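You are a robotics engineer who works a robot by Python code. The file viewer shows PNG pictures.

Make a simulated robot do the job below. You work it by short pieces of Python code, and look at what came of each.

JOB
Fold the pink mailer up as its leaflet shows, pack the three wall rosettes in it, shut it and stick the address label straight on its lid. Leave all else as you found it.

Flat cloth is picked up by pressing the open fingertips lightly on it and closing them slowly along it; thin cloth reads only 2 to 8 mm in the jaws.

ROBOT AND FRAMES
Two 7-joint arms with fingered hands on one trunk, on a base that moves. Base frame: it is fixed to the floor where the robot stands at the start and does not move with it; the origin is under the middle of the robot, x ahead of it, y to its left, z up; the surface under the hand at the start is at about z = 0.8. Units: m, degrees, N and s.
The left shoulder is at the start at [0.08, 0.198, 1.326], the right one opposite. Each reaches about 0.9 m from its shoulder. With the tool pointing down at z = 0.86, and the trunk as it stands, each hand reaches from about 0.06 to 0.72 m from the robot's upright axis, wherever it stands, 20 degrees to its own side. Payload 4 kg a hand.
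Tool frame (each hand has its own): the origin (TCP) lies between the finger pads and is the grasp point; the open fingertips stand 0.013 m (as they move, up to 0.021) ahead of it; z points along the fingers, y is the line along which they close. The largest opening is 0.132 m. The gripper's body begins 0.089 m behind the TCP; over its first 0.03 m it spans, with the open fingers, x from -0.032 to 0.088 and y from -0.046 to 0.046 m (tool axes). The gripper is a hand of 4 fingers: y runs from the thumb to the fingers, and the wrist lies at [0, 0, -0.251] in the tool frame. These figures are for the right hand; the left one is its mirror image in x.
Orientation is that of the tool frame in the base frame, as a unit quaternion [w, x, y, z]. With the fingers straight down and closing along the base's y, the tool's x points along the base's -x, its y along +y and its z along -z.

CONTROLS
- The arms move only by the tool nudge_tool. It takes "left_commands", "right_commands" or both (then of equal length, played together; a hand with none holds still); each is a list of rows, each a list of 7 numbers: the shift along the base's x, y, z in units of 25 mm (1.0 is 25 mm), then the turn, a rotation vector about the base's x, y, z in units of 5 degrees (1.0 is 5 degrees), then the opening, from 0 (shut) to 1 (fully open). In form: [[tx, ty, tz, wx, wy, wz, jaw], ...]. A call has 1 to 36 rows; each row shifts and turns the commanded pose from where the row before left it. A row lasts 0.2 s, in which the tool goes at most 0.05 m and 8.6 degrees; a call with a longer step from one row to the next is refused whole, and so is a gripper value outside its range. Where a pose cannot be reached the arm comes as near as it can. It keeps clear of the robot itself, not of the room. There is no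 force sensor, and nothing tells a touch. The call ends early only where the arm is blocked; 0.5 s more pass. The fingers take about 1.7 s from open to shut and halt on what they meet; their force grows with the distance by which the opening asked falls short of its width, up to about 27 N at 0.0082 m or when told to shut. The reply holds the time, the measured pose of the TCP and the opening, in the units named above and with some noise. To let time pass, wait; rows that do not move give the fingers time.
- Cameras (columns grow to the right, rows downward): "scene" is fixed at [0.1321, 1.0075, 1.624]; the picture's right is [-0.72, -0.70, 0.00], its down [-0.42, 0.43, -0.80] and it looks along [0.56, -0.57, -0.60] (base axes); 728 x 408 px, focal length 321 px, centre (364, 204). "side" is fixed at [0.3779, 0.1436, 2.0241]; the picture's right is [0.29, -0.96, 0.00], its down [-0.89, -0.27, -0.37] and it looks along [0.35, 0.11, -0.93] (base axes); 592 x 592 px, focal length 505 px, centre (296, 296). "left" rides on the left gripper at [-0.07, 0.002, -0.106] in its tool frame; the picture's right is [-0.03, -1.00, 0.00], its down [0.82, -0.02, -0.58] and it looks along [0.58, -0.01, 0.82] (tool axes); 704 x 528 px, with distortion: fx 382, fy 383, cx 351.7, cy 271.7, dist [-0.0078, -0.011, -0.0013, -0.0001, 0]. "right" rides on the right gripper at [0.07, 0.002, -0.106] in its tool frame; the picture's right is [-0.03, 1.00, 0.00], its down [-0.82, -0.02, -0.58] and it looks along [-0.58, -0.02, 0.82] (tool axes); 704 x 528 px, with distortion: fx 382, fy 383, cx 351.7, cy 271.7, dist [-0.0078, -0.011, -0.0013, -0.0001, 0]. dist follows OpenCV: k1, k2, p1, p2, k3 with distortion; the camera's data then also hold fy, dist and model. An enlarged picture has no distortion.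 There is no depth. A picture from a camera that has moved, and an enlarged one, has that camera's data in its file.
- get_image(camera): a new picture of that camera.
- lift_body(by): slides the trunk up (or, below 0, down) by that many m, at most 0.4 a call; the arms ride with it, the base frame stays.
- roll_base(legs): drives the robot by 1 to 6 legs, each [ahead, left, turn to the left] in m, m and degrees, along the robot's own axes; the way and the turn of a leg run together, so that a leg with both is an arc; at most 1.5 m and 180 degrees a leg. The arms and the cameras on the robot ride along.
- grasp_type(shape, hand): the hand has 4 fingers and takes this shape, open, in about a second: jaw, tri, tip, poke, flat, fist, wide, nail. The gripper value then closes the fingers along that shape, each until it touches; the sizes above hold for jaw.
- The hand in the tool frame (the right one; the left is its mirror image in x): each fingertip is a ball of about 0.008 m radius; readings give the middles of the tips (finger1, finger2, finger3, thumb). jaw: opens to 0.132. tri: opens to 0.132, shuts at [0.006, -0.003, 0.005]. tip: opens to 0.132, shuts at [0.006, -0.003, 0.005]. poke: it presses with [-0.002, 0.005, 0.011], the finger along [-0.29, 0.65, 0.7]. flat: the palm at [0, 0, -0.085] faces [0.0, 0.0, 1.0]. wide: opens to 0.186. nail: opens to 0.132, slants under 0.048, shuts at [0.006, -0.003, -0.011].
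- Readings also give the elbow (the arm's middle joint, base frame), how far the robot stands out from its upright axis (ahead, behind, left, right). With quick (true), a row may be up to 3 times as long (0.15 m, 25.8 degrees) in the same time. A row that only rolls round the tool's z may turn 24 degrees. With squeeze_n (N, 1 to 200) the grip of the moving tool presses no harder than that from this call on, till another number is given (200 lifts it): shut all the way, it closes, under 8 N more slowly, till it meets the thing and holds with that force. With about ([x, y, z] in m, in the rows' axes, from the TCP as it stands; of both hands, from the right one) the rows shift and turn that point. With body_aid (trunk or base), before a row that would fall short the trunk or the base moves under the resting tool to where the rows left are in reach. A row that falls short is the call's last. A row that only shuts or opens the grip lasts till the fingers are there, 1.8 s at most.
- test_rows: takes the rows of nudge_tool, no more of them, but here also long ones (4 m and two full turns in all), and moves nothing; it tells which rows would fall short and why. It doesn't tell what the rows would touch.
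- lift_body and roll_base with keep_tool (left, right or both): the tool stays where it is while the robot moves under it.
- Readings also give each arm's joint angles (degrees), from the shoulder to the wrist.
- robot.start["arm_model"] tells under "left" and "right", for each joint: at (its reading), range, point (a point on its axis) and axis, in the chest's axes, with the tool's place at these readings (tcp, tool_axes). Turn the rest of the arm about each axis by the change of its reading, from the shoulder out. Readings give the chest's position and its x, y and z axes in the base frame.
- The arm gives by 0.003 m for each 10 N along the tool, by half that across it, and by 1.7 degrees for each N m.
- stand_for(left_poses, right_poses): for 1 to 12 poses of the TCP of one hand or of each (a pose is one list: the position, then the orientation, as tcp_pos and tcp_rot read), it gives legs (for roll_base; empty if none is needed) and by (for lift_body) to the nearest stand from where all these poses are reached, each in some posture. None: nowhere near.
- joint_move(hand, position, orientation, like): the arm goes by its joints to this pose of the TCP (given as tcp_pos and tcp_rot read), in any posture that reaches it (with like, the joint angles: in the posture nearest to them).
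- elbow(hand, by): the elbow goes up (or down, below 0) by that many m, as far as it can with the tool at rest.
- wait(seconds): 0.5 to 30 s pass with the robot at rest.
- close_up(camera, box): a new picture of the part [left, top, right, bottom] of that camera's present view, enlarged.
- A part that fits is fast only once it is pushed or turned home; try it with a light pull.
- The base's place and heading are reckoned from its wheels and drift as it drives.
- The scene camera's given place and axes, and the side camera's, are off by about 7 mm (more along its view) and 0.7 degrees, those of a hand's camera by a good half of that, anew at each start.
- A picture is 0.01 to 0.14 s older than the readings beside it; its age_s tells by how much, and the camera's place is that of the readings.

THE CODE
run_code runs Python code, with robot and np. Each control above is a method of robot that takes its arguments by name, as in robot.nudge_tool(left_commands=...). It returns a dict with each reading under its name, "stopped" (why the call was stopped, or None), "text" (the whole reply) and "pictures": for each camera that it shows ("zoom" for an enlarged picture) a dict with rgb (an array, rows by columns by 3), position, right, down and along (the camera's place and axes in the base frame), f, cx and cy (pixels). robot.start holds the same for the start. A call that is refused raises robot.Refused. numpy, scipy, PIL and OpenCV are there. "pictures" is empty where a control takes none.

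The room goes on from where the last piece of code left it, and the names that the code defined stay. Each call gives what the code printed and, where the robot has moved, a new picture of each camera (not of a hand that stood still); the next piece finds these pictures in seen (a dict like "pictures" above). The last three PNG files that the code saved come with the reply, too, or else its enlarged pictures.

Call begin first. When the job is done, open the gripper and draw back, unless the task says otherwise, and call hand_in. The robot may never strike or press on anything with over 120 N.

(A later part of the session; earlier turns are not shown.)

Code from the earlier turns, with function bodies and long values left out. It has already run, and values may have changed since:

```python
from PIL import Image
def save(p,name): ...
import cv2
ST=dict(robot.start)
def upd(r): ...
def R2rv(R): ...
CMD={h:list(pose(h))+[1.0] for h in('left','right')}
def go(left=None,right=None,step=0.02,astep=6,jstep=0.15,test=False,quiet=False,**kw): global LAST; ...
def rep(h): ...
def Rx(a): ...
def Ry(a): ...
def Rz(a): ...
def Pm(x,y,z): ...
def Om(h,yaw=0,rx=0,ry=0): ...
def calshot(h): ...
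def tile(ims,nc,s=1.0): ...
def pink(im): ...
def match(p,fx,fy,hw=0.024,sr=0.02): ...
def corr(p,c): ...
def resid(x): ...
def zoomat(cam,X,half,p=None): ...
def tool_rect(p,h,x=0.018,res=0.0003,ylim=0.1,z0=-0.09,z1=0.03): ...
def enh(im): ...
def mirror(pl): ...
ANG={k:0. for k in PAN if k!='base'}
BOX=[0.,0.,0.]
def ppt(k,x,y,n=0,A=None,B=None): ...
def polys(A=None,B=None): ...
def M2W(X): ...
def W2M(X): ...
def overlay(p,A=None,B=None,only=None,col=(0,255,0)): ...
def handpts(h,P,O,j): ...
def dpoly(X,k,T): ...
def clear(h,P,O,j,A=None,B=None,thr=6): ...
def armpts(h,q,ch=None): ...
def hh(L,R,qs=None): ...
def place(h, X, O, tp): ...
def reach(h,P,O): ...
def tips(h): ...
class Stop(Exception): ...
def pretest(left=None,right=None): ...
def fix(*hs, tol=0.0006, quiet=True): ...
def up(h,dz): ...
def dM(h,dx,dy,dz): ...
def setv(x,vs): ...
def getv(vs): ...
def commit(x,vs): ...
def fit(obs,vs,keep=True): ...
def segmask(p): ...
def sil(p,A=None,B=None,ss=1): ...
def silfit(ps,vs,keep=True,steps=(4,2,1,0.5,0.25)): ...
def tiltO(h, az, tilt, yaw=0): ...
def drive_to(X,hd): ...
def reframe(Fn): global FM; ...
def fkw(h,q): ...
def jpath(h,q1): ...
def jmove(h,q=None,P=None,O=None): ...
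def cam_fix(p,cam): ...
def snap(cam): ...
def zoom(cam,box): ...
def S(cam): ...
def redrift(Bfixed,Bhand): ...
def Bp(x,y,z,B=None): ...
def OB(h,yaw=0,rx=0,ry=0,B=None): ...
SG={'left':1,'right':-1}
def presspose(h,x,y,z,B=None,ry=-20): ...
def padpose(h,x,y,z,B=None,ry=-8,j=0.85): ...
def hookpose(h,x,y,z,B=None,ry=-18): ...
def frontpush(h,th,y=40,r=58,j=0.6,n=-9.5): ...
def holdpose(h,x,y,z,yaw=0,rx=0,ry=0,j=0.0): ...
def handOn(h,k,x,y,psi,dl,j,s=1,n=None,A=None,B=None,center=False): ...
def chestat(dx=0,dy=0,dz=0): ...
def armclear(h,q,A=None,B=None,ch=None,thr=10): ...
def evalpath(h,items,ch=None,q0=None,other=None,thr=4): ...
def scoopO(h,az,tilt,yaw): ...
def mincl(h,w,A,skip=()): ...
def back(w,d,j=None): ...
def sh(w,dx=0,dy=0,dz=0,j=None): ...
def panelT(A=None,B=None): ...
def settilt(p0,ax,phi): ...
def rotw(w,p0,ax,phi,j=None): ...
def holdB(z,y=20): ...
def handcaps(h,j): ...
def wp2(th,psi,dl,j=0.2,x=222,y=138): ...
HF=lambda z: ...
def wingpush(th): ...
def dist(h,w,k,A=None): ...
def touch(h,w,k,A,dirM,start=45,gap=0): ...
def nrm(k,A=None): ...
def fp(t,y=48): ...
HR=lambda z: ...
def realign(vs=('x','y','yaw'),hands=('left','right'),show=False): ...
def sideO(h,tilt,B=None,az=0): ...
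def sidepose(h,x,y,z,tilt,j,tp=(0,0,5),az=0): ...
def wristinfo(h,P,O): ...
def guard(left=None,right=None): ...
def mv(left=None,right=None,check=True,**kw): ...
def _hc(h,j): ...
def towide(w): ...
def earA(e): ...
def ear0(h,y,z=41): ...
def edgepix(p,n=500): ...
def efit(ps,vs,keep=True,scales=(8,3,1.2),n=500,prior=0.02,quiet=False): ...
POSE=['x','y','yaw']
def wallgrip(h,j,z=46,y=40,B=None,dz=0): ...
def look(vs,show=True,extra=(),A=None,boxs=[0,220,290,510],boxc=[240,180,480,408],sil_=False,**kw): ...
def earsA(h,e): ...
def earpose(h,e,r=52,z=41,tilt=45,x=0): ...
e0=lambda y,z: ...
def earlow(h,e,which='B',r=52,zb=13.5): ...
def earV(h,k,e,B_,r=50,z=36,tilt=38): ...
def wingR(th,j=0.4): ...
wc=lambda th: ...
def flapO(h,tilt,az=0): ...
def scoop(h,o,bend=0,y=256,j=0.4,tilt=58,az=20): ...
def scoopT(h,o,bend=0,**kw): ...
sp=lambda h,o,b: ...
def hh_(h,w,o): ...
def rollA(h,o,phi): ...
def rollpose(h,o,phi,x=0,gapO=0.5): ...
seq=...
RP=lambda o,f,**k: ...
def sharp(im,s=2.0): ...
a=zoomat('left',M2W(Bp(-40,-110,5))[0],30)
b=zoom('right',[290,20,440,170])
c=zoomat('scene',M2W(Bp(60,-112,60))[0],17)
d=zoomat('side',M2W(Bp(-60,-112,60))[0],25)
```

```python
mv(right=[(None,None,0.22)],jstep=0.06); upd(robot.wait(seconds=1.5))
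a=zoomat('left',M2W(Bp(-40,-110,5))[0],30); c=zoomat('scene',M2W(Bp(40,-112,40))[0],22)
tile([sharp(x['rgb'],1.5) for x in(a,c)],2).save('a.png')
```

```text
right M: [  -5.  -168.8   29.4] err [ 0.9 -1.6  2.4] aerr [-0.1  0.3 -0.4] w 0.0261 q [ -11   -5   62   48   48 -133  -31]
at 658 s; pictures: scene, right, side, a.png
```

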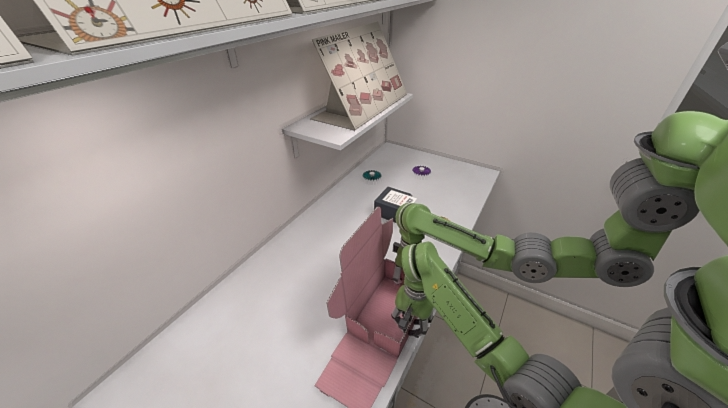

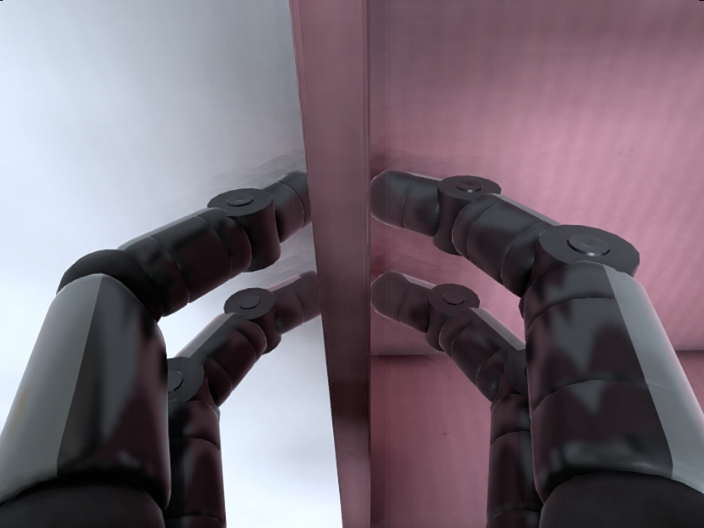

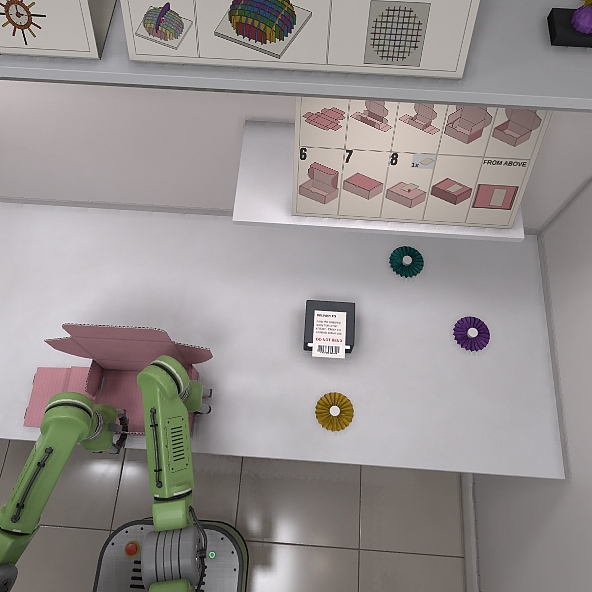

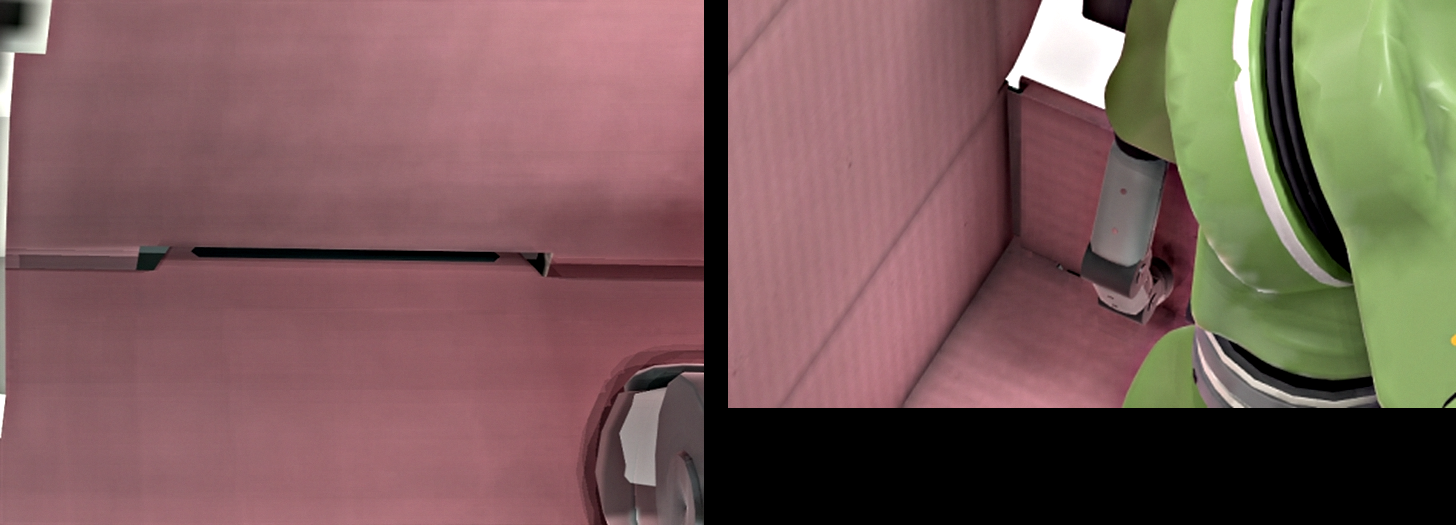

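```python
import inspect
print(BOX, ANG)
for h in ['left','right']:
    P,O,j = CMD[h][0],CMD[h][1],CMD[h][2]
    print(h, W2M(P).round(1), j)
```

```text
[-8.3, -52.8, 1.2] {'F': 89.28026013614006, 'B': 85.1372813196033, 'lid': -1.2241148380359064, 'tuck': 4.797462520954558, 'eFL': 94.34945748826573, 'eBL': 88, 'oL': 0.0, 'sL': 0.0, 'iL': 0.0, 'wL': 3.9213826801269978, 'eFR': 94.24376185348186, 'eBR': 90, 'oR': 90, 'sR': 82.5, 'iR': 67.5, 'wR': 1.1075180999102754}
left [-90.  -13.7  49. ] 0.0
right [  -5.9 -167.2   27. ] 0.22
at 658 s; pictures: none, as the robot has not moved
```

```python
ANG.update(oR=90,sR=90,iR=90)
w=tuple(CMD['right'])
w1=sh(w,0,0,0,0.33); 
print(clear('right',*w1,thr=8))
for dz in [20,40,60,90]:
    print(dz,clear('right',*sh(w1,0,0,dz),thr=8))
mv(right=[w1],jstep=0.06)
mv(right=[sh(w1,0,0,40),sh(w1,0,0,95)],step=0.012)
zl=snap('left'); zs=zoom('side',[0,220,290,510]); zc=zoom('scene',[240,180,480,408]); zr=snap('right')
tile([zl['rgb'],zr['rgb'],zs['rgb'],zc['rgb']],2).save('a.png') if False else None
```

```text
{}
20 {}
40 {}
60 {}
90 {}
right M: [  -5.  -168.8   29.4] err [ 0.9 -1.6  2.4] aerr [-0.1  0.3 -0.4] w 0.0431 q [ -11   -5   62   48   48 -133  -31]
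right M: [  -6.1 -167.3  122.8] err [-0.1 -0.1  0.8] aerr [-0.   0.2 -0.4] w 0.0431 q [ -11   -6   80   38   59 -147  -21]
at 661 s; pictures: scene, right, side, 755_zoom.png, 756_zoom.png
```

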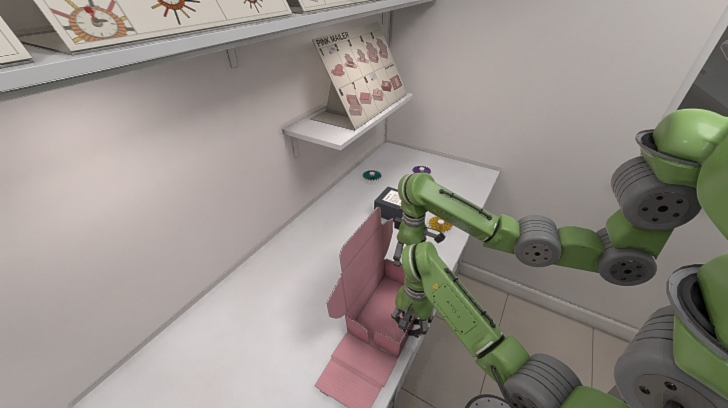

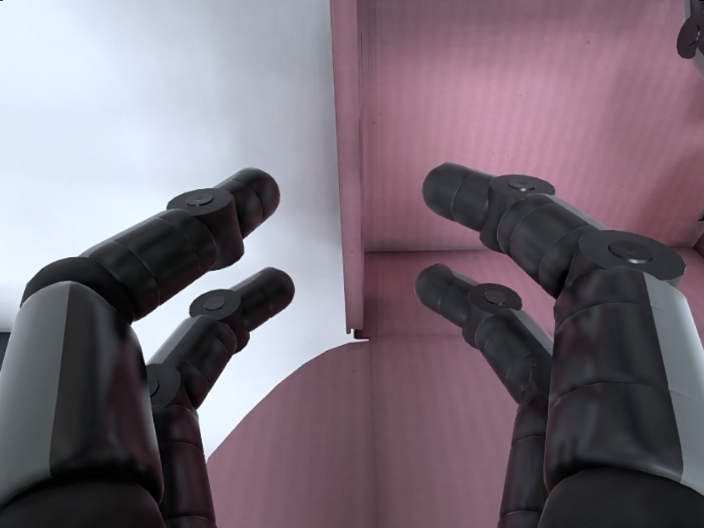

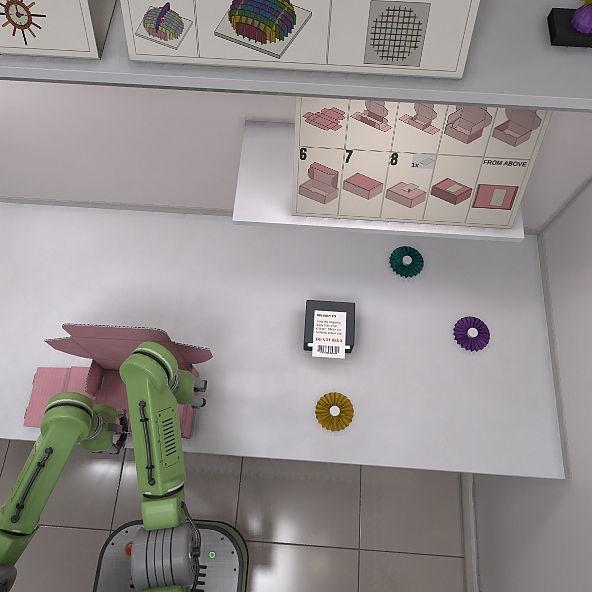

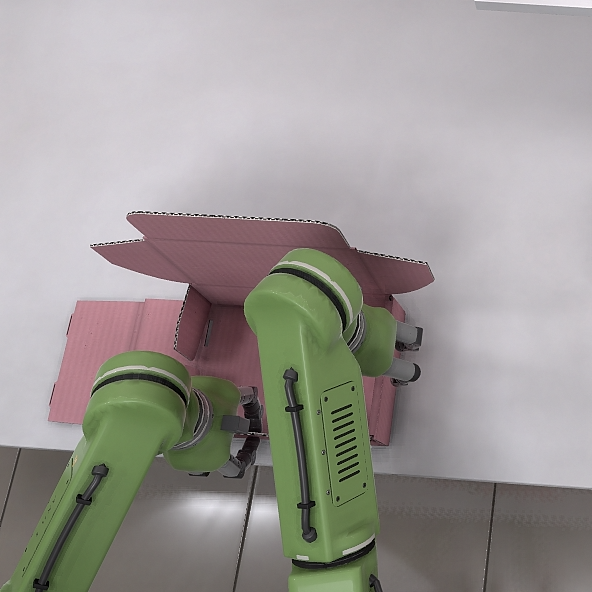

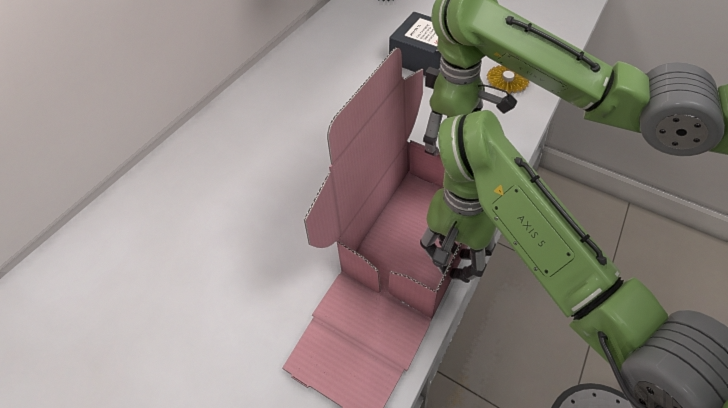

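```python
zl=snap('left')
a=zoomat('left',M2W(Bp(0,-112,5)),110)
b=zoomat('right',M2W(Bp(-40,-112,5)),70)
tile([zl['rgb'],a['rgb'],b['rgb']],2).save('a.png')
```

```text
at 661 s; pictures: a.png
```

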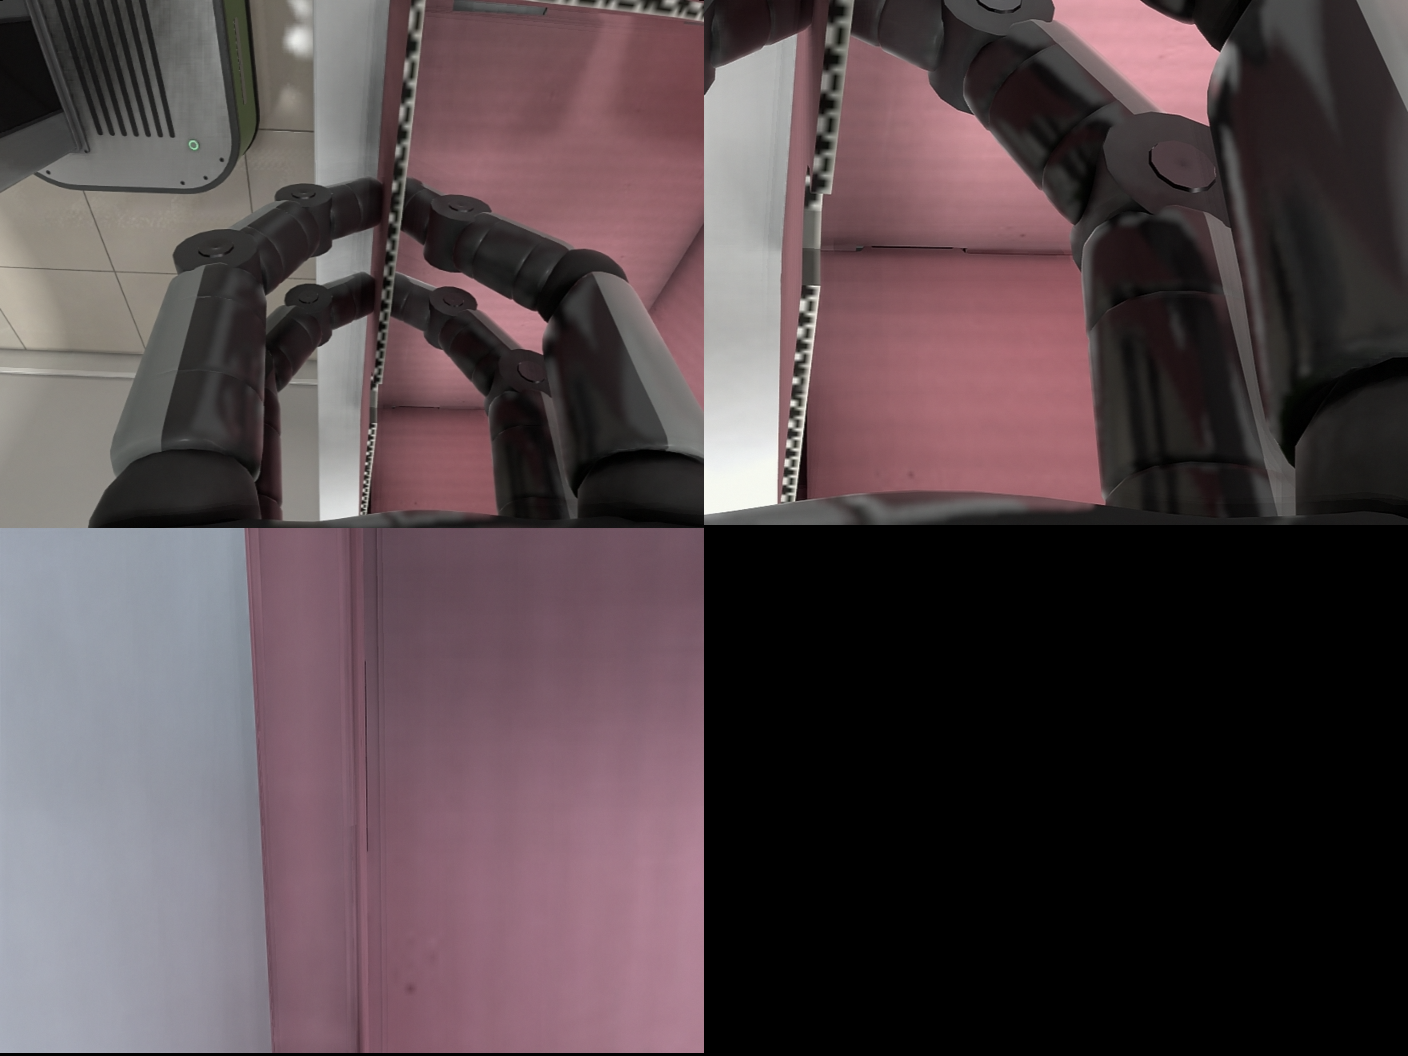

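```python
a=zoom('left',[372,375,472,450])
Image.fromarray(np.asarray(a['rgb']).astype(np.uint8)).resize((1408,1056),Image.LANCZOS).save('a.png')
```

```text
at 661 s; pictures: a.png
```

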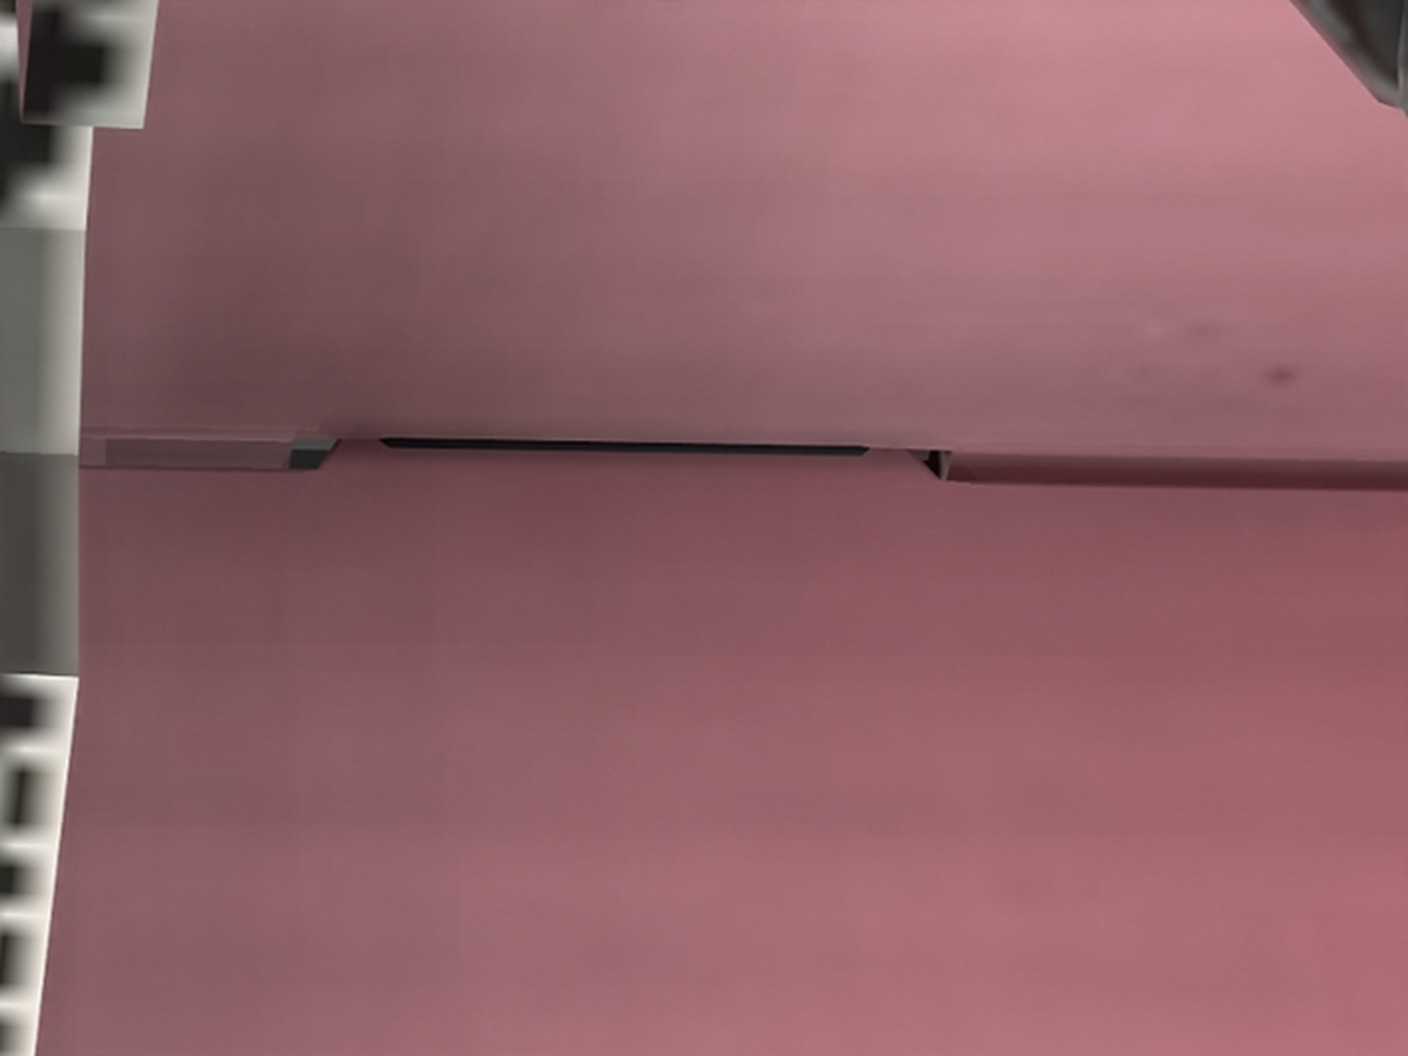

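```python
O=OB('right',0,0,0)
def ptop(h,z,x=0,y=114.8,j=0.0):
    O=OB(h,0,0,0); return (place(h,Bp(x,y*SG[h],z),O,(0,0,5)),O,j)
for z in [95,88,86,85,84,83]: print(z,clear('right',*ptop('right',z,-10),thr=3))
print(ppt('sR',0,-198.7,0))
mv(right=[ptop('right',105,-10)],jstep=0.15)
fix('right')
ims=[]
for z in [88,85,82.5]:
    mv(right=[ptop('right',z,-10)],step=0.004)
    ims.append(zoom('left',[372,375,472,450])['rgb'])
mv(right=[ptop('right',110,-10)],step=0.006)
ims.append(zoom('left',[372,375,472,450])['rgb'])
tile(ims,2).save('a.png')
```

```text
95 {}
88 {'oR': ('tip+-', 0.9), 'sR': ('tip++', 0.8), 'iR': ('tip-+', 0.8)}
86 {'oR': ('tip+-', -0.8), 'sR': ('tip++', -0.9), 'iR': ('tip-+', -0.9)}
85 {'oR': ('tip+-', -1.7), 'sR': ('tip++', -1.7), 'iR': ('tip-+', -1.7)}
84 {'eFR': ('tip++', 2.8), 'oR': ('tip+-', -2.4), 'sR': ('tip++', -2.5), 'iR': ('tip-+', -2.5)}
83 {'eFR': ('tip++', 1.9), 'oR': ('tip+-', -3.1), 'sR': ('tip++', -3.2), 'iR': ('tip-+', -3.2)}
[  -5.8958 -167.5748   78.8   ]
right M: [ -15.7 -168.7  111.1] err [ 0.2 -0.9  1.1] aerr [-0.2  0.   0.1] w 0.0112 q [ -10  -10   80   41   58 -146  -22]
right M: [ -17.4 -167.9   95.3] err [-1.5 -0.1  2.3] aerr [-0.1  0.1 -0.4] w 0.0 q [ -11  -10   78   43   56 -143  -24]
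right M: [ -16.3 -167.4   94.8] err [-0.4  0.4  4.8] aerr [-0.3 -0.2 -0.5] w 0.0 q [ -11  -10   77   43   56 -142  -24]
right M: [ -15.3 -167.9   92.5] err [ 0.6 -0.2  5. ] aerr [-0.  -0.3 -0.4] w 0.0 q [ -11  -10   77   44   55 -142  -24]
right M: [ -15.4 -167.1  114.9] err [ 0.5  0.7 -0.1] aerr [-0.1  0.2 -0.3] w 0.0 q [ -11  -10   82   40   58 -146  -22]
at 668 s; pictures: scene, right, side, a.png
```

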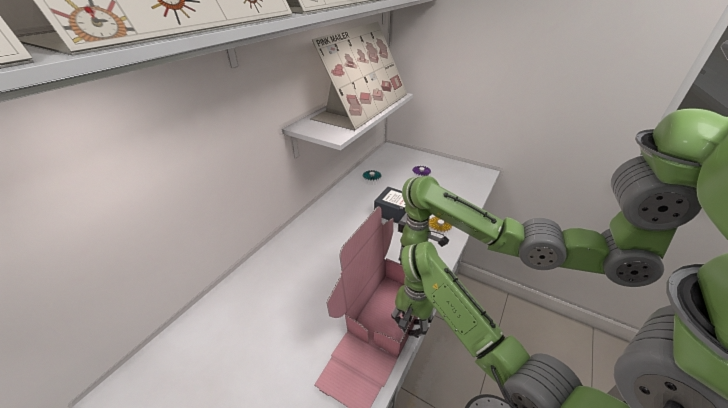

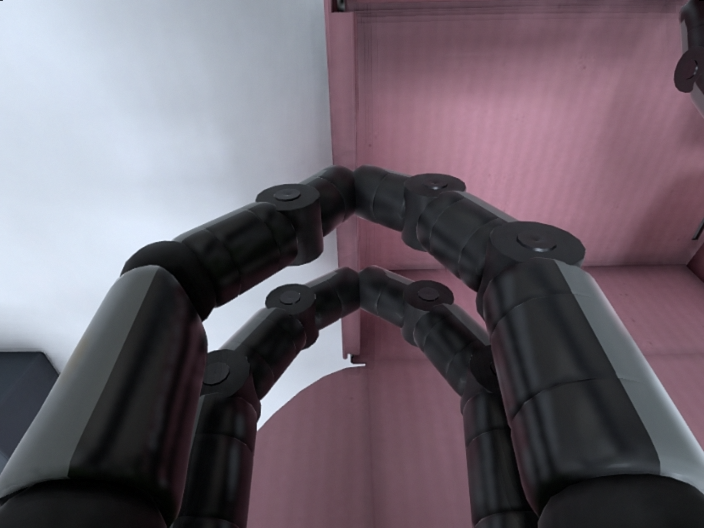

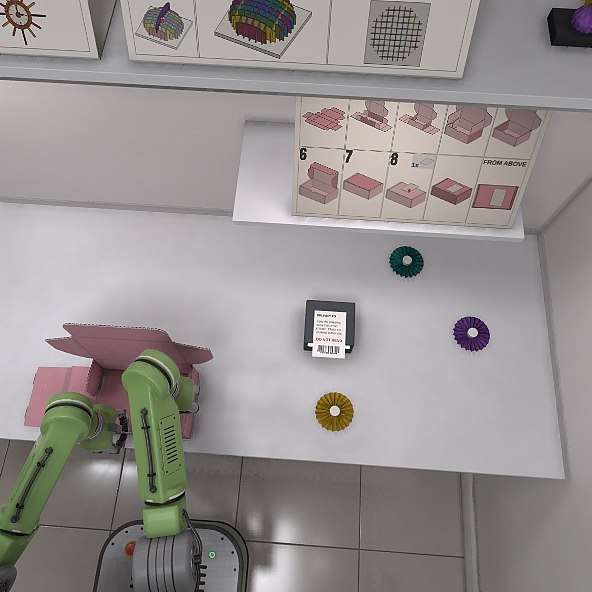

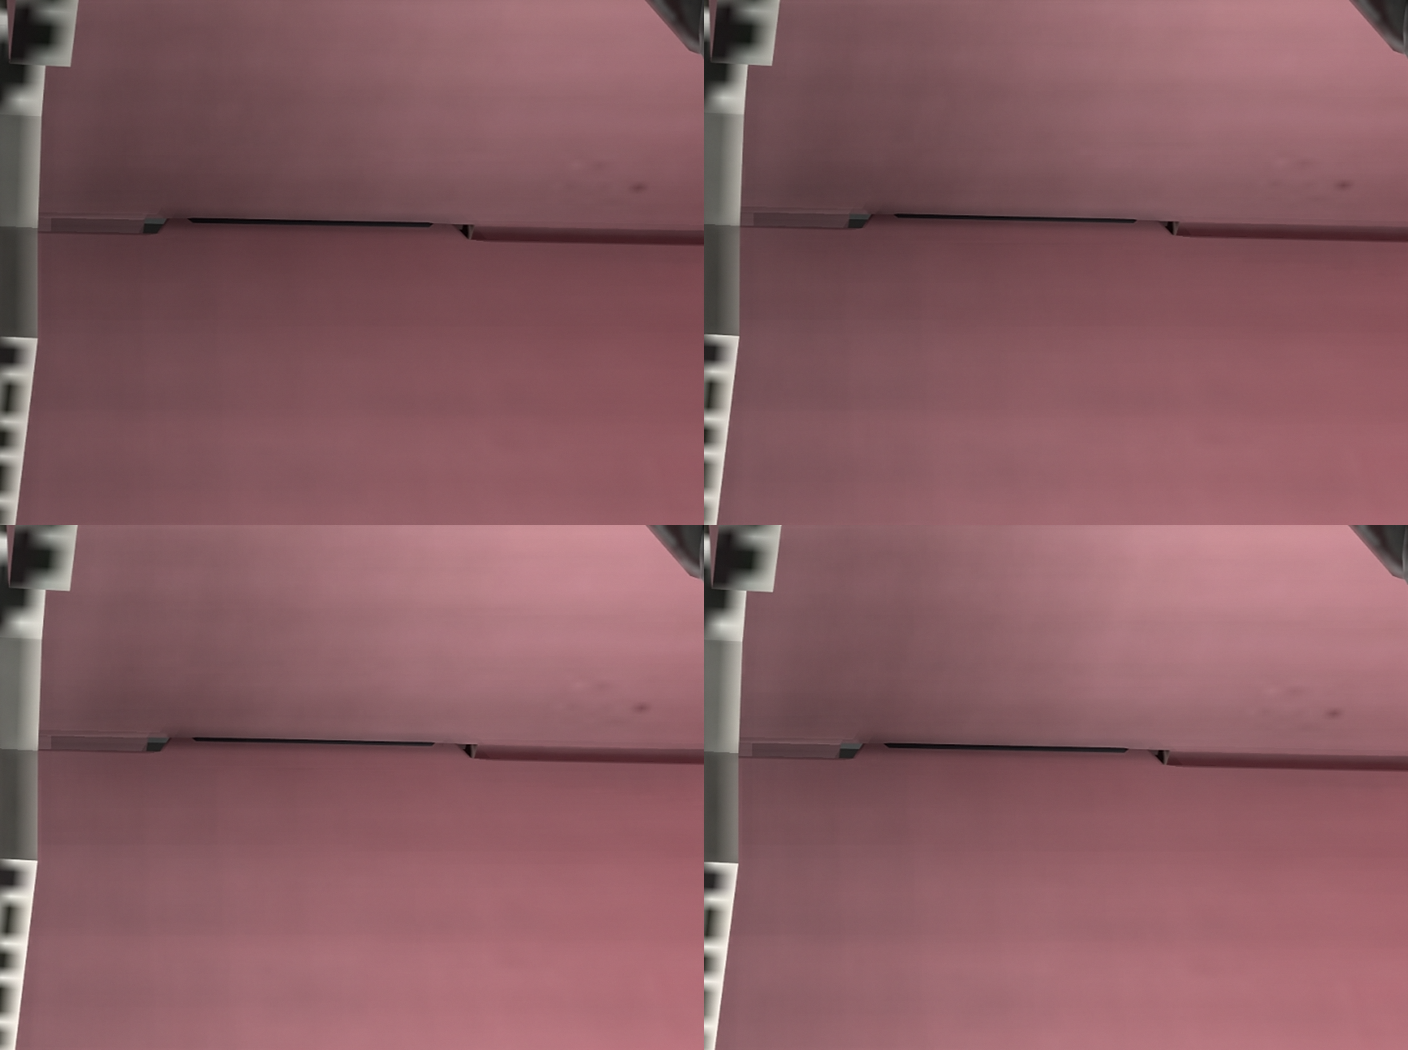

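```python
wl=wallgrip('left',0.0); wl2=wallgrip('left',0.25)
mv(left=[wl,wl2],jstep=0.08)
R1=sh(ptop('right',150,-40),0,-90,0)
mv(left=[sh(wl2,0,0,50),sh(wl2,0,0,100)],right=[ptop('right',130,-20),R1],step=0.015)
L1=(Pm(-70,230,170),OB('left',0,0,0),0.4)
evalpath('left',[('L1',L1,None)])
mv(left=[sh(wl2,-10,100,120),L1],step=0.03,astep=8)
ps=look(['x','y','yaw','F','B','lid','eFL','eBL','wL','wR'] if False else POSE+['F','B','lid','eFL','eBL','wL','wR'],prior=0.5)
print(BOX,ANG)
```

```text
left M: [-84.3 -14.6  51.3] err [ 3.1 -0.1  0.3] aerr [-0.6 -0.  -0.2] w 0.0336 q [ -24  -22   76   54   53 -137 -103]
left M: [-84.6 -16.1 151.5] err [ 2.8 -1.6  0.5] aerr [-0.6 -0.  -0.1] w 0.0335 q [ -24  -22   96   43   70 -158  -86]
right M: [ -45.  -258.8  156.9] err [ 0.9 -0.4  1.9] aerr [ 0.1  0.2 -0.3] w 0.0 q [   2  -20   96   41   71 -161  -21]
L1 [13, -22, 94, 47, 73, -163, -28] E15 {}  
left hand would fall short: row 1, 2 (row 1: joint 3, 6 at its end (1 is at the shoulder); short by 0.089 m and 0.0 degrees; the last pose is in reach with the trunk moved by 0.05 m; with body_aid the robot looks for a place from which the rows are in reach)
left fingertips at the last pose, as now bent (base frame): [[0.331, 0.774, 0.965], [0.366, 0.782, 0.966], [0.355, 0.829, 0.966], [0.32, 0.821, 0.965]]
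Traceback (most recent call last):
  File "code101", line 7, in <module>
    mv(left=[sh(wl2,-10,100,120),L1],step=0.03,astep=8)
    ~~^^^^^^^^^^^^^^^^^^^^^^^^^^^^^^^^^^^^^^^^^^^^^^^^^
  File "code63", line 20, in mv
    if not ok: print(t); raise Stop('unreachable')
                         ^^^^^^^^^^^^^^^^^^^^^^^^^
Stop: unreachable
at 673 s; pictures: scene, right, left, side
```

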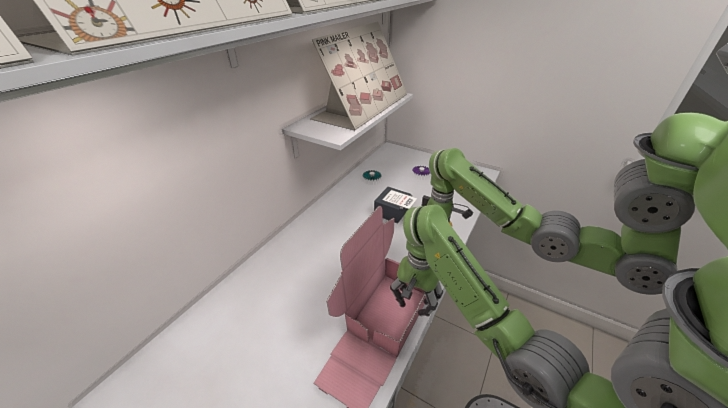

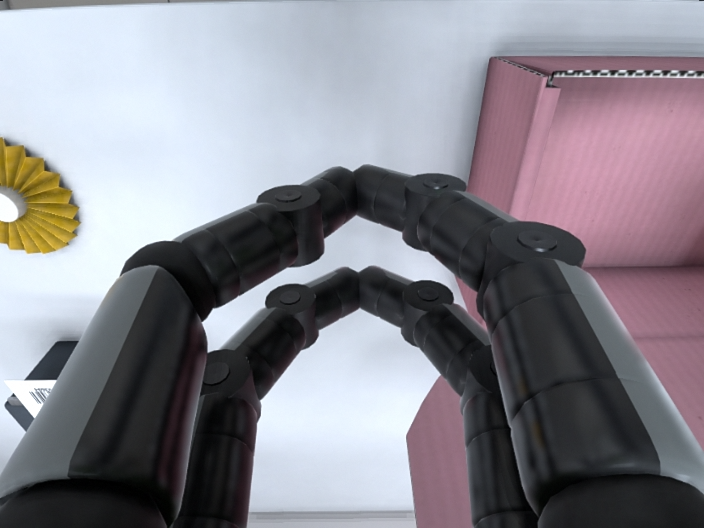

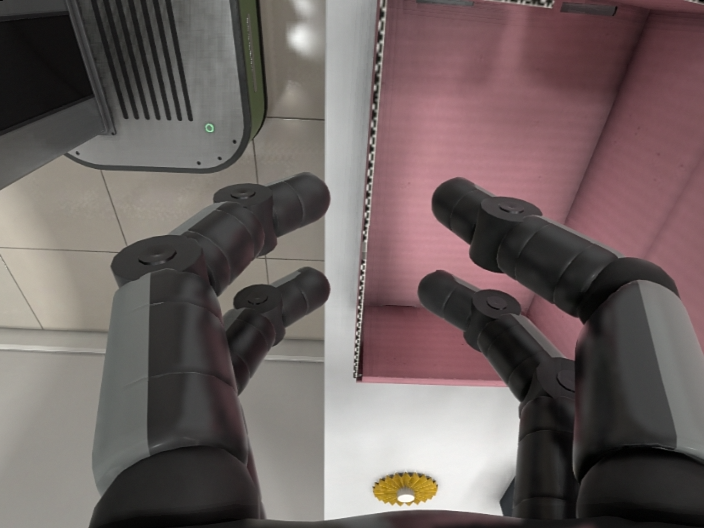

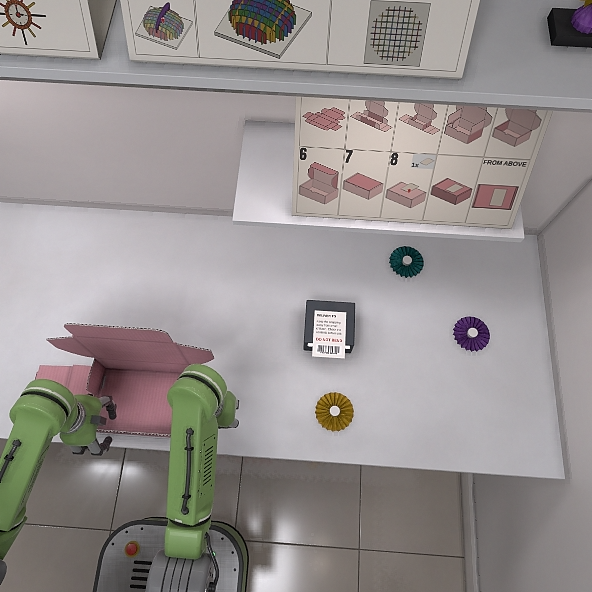

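```python
L0=sh(wl2,-10,100,95)
L1=(Pm(-70,240,130),OB('left',0,0,0),0.4)
evalpath('left',[('L0',L0,None),('L1',L1,None)])
mv(left=[L0,L1],step=0.03,astep=8)
print(POSE)
ps=look(list(POSE)+['F','B','lid','eFL','eBL','wL','wR'],prior=0.5)
print(BOX,ANG)
```

```text
L0 [-9, -33, 94, 58, 74, -163, -96] E10 {}  
L1 [14, -24, 94, 45, 64, -153, -39] ok {}  
left hand would fall short: row 1, 2 (row 1: joint 3, 6 at its end (1 is at the shoulder); short by 0.068 m and 0.0 degrees; another posture of the arm reaches the last pose; with body_aid the robot looks for a place from which the rows are in reach)
left fingertips at the last pose, as now bent (base frame): [[0.329, 0.784, 0.925], [0.364, 0.791, 0.926], [0.353, 0.839, 0.926], [0.318, 0.83, 0.925]]
Traceback (most recent call last):
  File "code102", line 4, in <module>
    mv(left=[L0,L1],step=0.03,astep=8)
    ~~^^^^^^^^^^^^^^^^^^^^^^^^^^^^^^^^
  File "code63", line 20, in mv
    if not ok: print(t); raise Stop('unreachable')
                         ^^^^^^^^^^^^^^^^^^^^^^^^^
Stop: unreachable
at 673 s; pictures: scene, side
```

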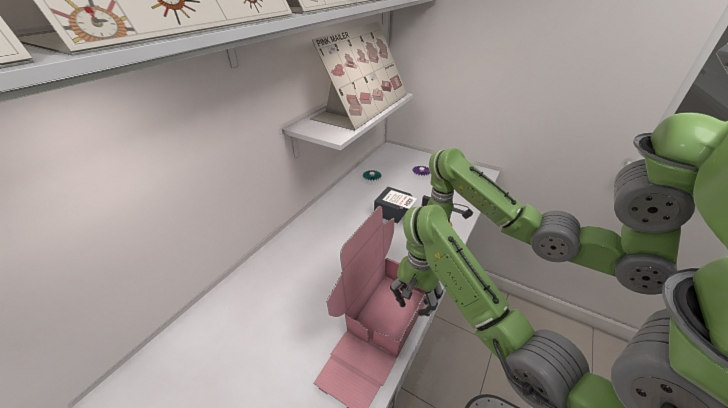

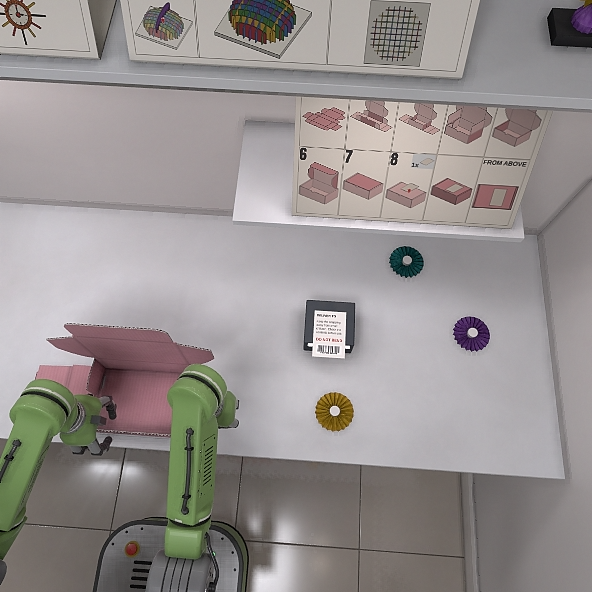

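```python
La=sh(wl2,5,20,70); L0=sh(wl2,10,110,62)
L1=(Pm(-60,240,115),OB('left',0,0,0),0.4)
evalpath('left',[('La',La,None),('L0',L0,None),('L1',L1,None)],thr=20)
print(pretest([La,L0,L1],None))
mv(left=[La,L0,L1],step=0.03,astep=8)
print(POSE)
ps=look(list(POSE)+['F','B','lid','eFL','eBL','wL','wR'],prior=0.5)
print(BOX,ANG)
```

```text
La [-21, -22, 88, 50, 67, -156, -92] ok {}  
L0 [-7, -26, 86, 57, 69, -158, -103] ok {}  
L1 [14, -23, 94, 40, 57, -144, -46] ok {}  
(True, 'every row is in reach\nleft fingertips at the last pose, as now bent (base frame): [[0.339, 0.786, 0.91], [0.374, 0.794, 0.911], [0.362, 0.841, 0.911], [0.327, 0.833, 0.91]]')
left M: [-59.6 239.2 116.2] err [ 0.4 -0.8  1.2] aerr [-0.1 -0.3 -0.1] w 0.0531 q [  13  -24   94   42   59 -146  -44]
['x', 'y', 'yaw']
{'x': -8.4, 'y': -54.9, 'yaw': -0.3, 'F': 88.1, 'B': 88.1, 'lid': -3.2, 'eFL': 94.4, 'eBL': 88.1, 'wL': 3.3, 'wR': 2.4} median px 0.51
[-8.414675336781247, -54.934852762091296, -0.3347025216130529] {'F': 88.10404092776113, 'B': 88.11866432218652, 'lid': -3.2059555176220953, 'tuck': 4.797462520954558, 'eFL': 94.43714240529975, 'eBL': 88.11277652917053, 'oL': 0.0, 'sL': 0.0, 'iL': 0.0, 'wL': 3.2618484009767723, 'eFR': 94.24376185348186, 'eBR': 90, 'oR': 90, 'sR': 90, 'iR': 90, 'wR': 2.4061299743554336}
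at 677 s; pictures: scene, left, side, a.png
```

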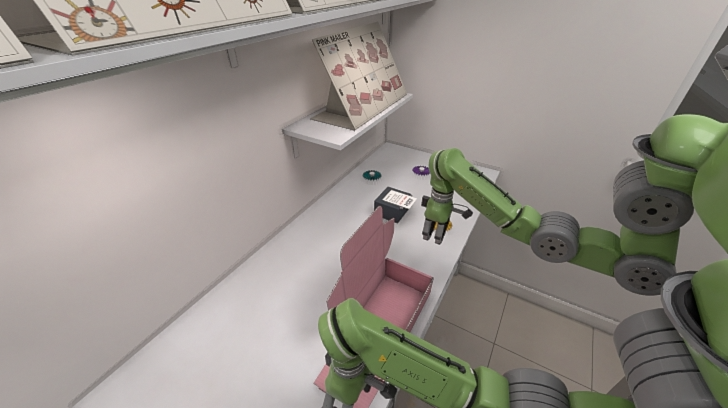

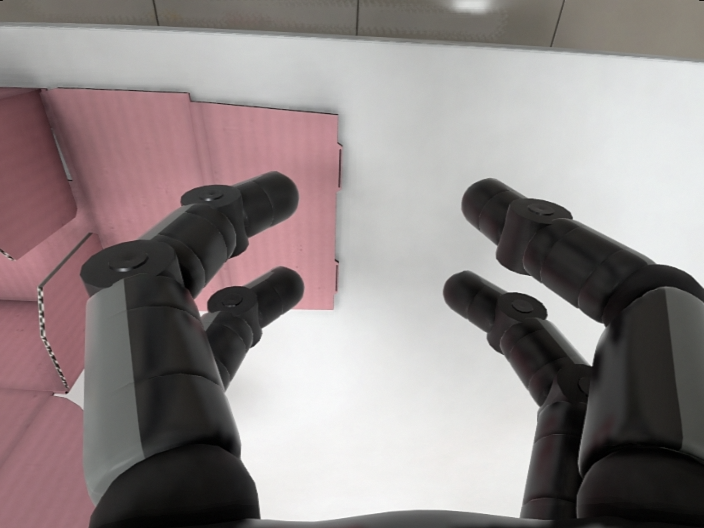

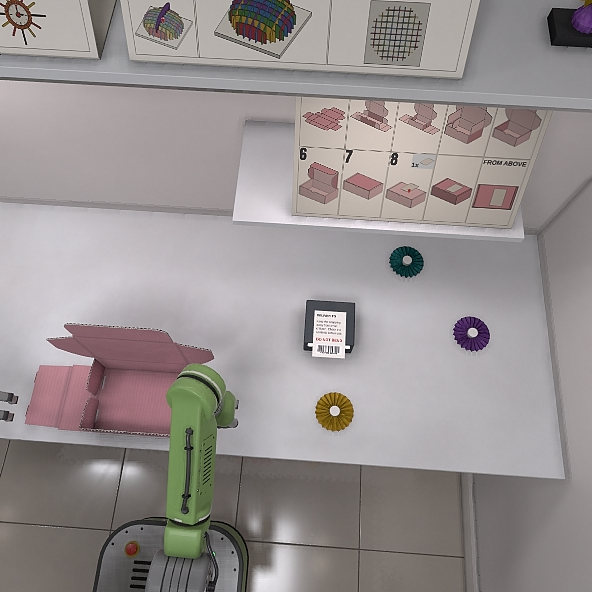

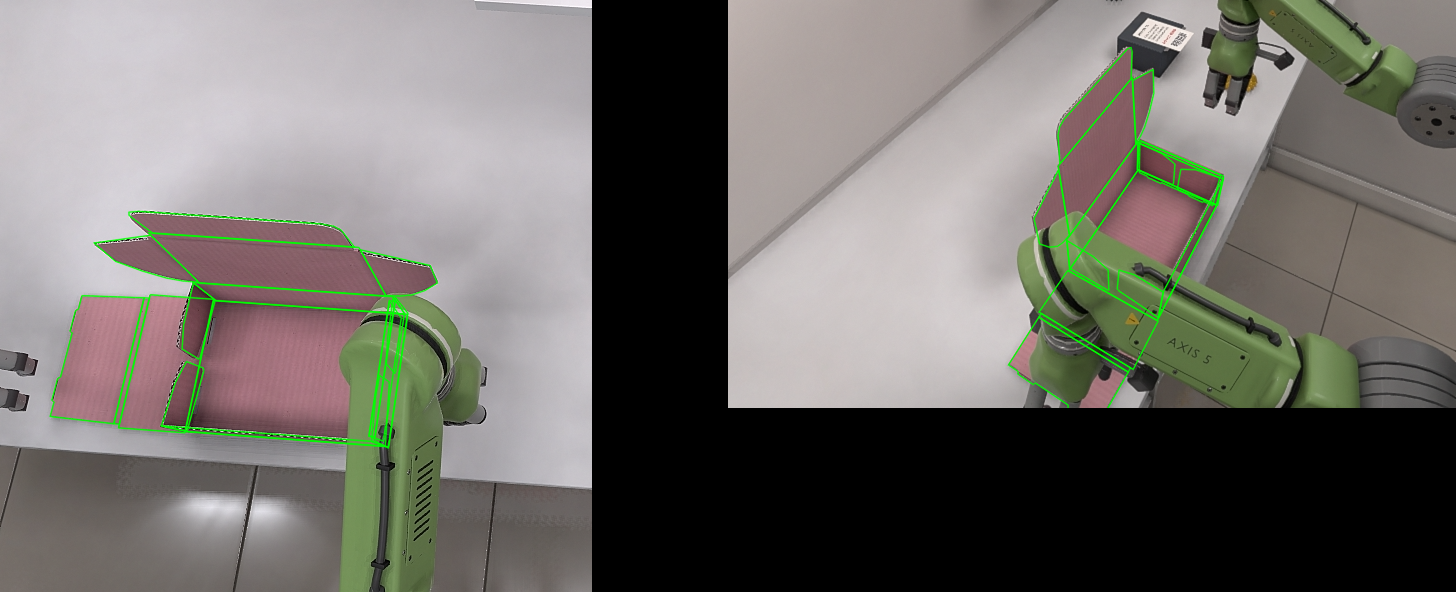

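```python
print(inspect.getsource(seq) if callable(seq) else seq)
G0=wallgrip('right',0.0)
Ra=(Pm(-70,-170,125),OB('right',45,0,0),0.25)
evalpath('right',[('Ra',Ra,None),('above',wallgrip('right',0.25,dz=70),None),('down',wallgrip('right',0.25),None)],thr=10)
h='left'
pre=sh(scoop(h,10)[0],-12,48,0)
items=[('above',sh(pre,0,0,60),None),('pre',pre,None)]
for o,b in [(10,0),(15,2),(20,4),(27,5),(34,6),(48,6),(62,7),(76,8),(88,9),(90,14),(90,20)]:
    items.append(((o,b),sp(h,o,b),{'oL':o,'sL':b,'iL':b}))
evalpath(h,items,other=G0)
items=[]
for o,phi in [(50,8),(70,20),(85,35),(90,50),(90,66),(90,82),(90,100),(90,120),(90,150),(90,165),(90,179)]:
    w,A,t=rollpose(h,o,phi); items.append(((o,phi),w,A))
evalpath(h,items,other=G0)
```

```text
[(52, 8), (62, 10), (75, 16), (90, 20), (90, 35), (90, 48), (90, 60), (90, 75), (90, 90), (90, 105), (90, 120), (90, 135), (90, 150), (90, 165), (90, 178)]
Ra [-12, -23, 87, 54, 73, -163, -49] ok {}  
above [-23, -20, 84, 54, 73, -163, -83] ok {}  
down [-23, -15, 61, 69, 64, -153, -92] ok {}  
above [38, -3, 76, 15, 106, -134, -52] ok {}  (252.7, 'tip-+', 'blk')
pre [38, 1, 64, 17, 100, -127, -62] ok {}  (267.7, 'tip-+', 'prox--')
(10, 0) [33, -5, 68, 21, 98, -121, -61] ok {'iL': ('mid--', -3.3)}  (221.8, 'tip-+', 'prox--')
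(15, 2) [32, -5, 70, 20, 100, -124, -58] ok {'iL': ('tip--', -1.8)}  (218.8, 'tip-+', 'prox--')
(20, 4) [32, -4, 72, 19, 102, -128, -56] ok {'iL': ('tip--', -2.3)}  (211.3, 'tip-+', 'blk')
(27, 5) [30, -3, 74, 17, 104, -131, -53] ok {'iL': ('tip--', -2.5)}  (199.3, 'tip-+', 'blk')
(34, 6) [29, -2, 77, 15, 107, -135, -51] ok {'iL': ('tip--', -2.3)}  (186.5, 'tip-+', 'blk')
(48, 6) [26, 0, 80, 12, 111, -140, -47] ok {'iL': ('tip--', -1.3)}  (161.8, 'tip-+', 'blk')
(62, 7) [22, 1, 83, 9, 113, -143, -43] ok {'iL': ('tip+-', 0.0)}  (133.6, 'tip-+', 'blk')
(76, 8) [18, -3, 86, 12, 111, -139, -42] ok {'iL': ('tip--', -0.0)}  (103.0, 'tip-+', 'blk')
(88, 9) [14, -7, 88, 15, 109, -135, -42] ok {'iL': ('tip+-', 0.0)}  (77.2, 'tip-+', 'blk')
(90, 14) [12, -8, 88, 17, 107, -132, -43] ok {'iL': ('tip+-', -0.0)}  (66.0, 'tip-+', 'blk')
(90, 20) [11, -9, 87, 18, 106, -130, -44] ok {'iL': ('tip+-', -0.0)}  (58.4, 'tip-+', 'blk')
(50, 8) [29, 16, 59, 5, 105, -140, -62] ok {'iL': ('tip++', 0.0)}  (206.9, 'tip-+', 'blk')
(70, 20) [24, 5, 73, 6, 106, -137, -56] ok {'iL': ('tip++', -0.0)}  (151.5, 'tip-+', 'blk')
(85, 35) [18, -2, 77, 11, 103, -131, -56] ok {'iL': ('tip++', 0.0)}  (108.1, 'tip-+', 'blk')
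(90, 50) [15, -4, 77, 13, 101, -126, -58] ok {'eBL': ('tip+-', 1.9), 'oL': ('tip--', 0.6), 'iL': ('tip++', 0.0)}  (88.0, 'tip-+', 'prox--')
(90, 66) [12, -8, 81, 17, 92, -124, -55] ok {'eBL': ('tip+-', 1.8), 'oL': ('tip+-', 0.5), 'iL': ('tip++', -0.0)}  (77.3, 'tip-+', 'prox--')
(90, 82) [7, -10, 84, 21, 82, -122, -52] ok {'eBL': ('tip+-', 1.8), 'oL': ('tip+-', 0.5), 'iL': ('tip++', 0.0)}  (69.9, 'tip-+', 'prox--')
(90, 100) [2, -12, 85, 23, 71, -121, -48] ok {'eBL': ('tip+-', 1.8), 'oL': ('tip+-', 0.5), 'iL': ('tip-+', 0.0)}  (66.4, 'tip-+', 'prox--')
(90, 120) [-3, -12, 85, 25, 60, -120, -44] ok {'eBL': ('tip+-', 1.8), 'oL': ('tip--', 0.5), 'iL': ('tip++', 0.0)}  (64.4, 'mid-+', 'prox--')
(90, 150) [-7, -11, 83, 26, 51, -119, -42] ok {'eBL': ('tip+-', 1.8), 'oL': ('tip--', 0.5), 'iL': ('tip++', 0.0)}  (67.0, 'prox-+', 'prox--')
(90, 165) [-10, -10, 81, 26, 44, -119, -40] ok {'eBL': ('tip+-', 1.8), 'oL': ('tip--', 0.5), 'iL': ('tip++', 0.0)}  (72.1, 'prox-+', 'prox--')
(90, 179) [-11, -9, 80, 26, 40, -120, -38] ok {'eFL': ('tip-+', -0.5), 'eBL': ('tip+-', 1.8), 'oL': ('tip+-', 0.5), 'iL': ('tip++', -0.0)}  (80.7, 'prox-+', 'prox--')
at 677 s; pictures: none, as the robot has not moved
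```

```python
Ra0=(Pm(-40,-230,120),OB('right',20,0,0),0.25)
Ra=(Pm(-60,-170,112),OB('right',50,0,0),0.25)
Rb=wallgrip('right',0.25,dz=58)
evalpath('right',[('Ra0',Ra0,None),('Ra',Ra,None),('above',Rb,None)],thr=20)
mv(right=[Ra0,Ra,Rb],step=0.025,astep=8)
fix('right')
mv(right=[wallgrip('right',0.25)],step=0.012)
h='left'
pre=sh(scoop(h,10)[0],-12,48,0)
mv(left=[sh(pre,0,0,70),pre],step=0.02,astep=8)
fix('left')
```

```text
Ra0 [-3, -16, 81, 52, 72, -162, -35] ok {}  
Ra [-12, -19, 80, 57, 73, -163, -55] ok {'F': ('tip++', 19.8), 'oR': ('tip--', 18.7), 'sR': ('tip--', 18.7), 'iR': ('tip--', 19.3)}  
above [-23, -19, 79, 58, 73, -163, -83] ok {}  
right M: [-86.5 -94.3 110.8] err [0.4 0.2 1.8] aerr [-0.2  0.  -0.3] w 0.0319 q [ -23  -22   82   55   64 -153  -91]
right M: [-87.7 -94.3  50. ] err [-0.8  0.2 -1. ] aerr [0.2 0.1 0.2] w 0.0321 q [ -23  -22   71   58   53 -139 -104]
left M: [-12.  235.3  48.8] err [ 2.3 -0.1  1.1] aerr [-0.1 -0.2  0.4] w 0.0531 q [  38    0   62   21  100 -127  -61]
at 688 s; pictures: scene, right, left, side
```

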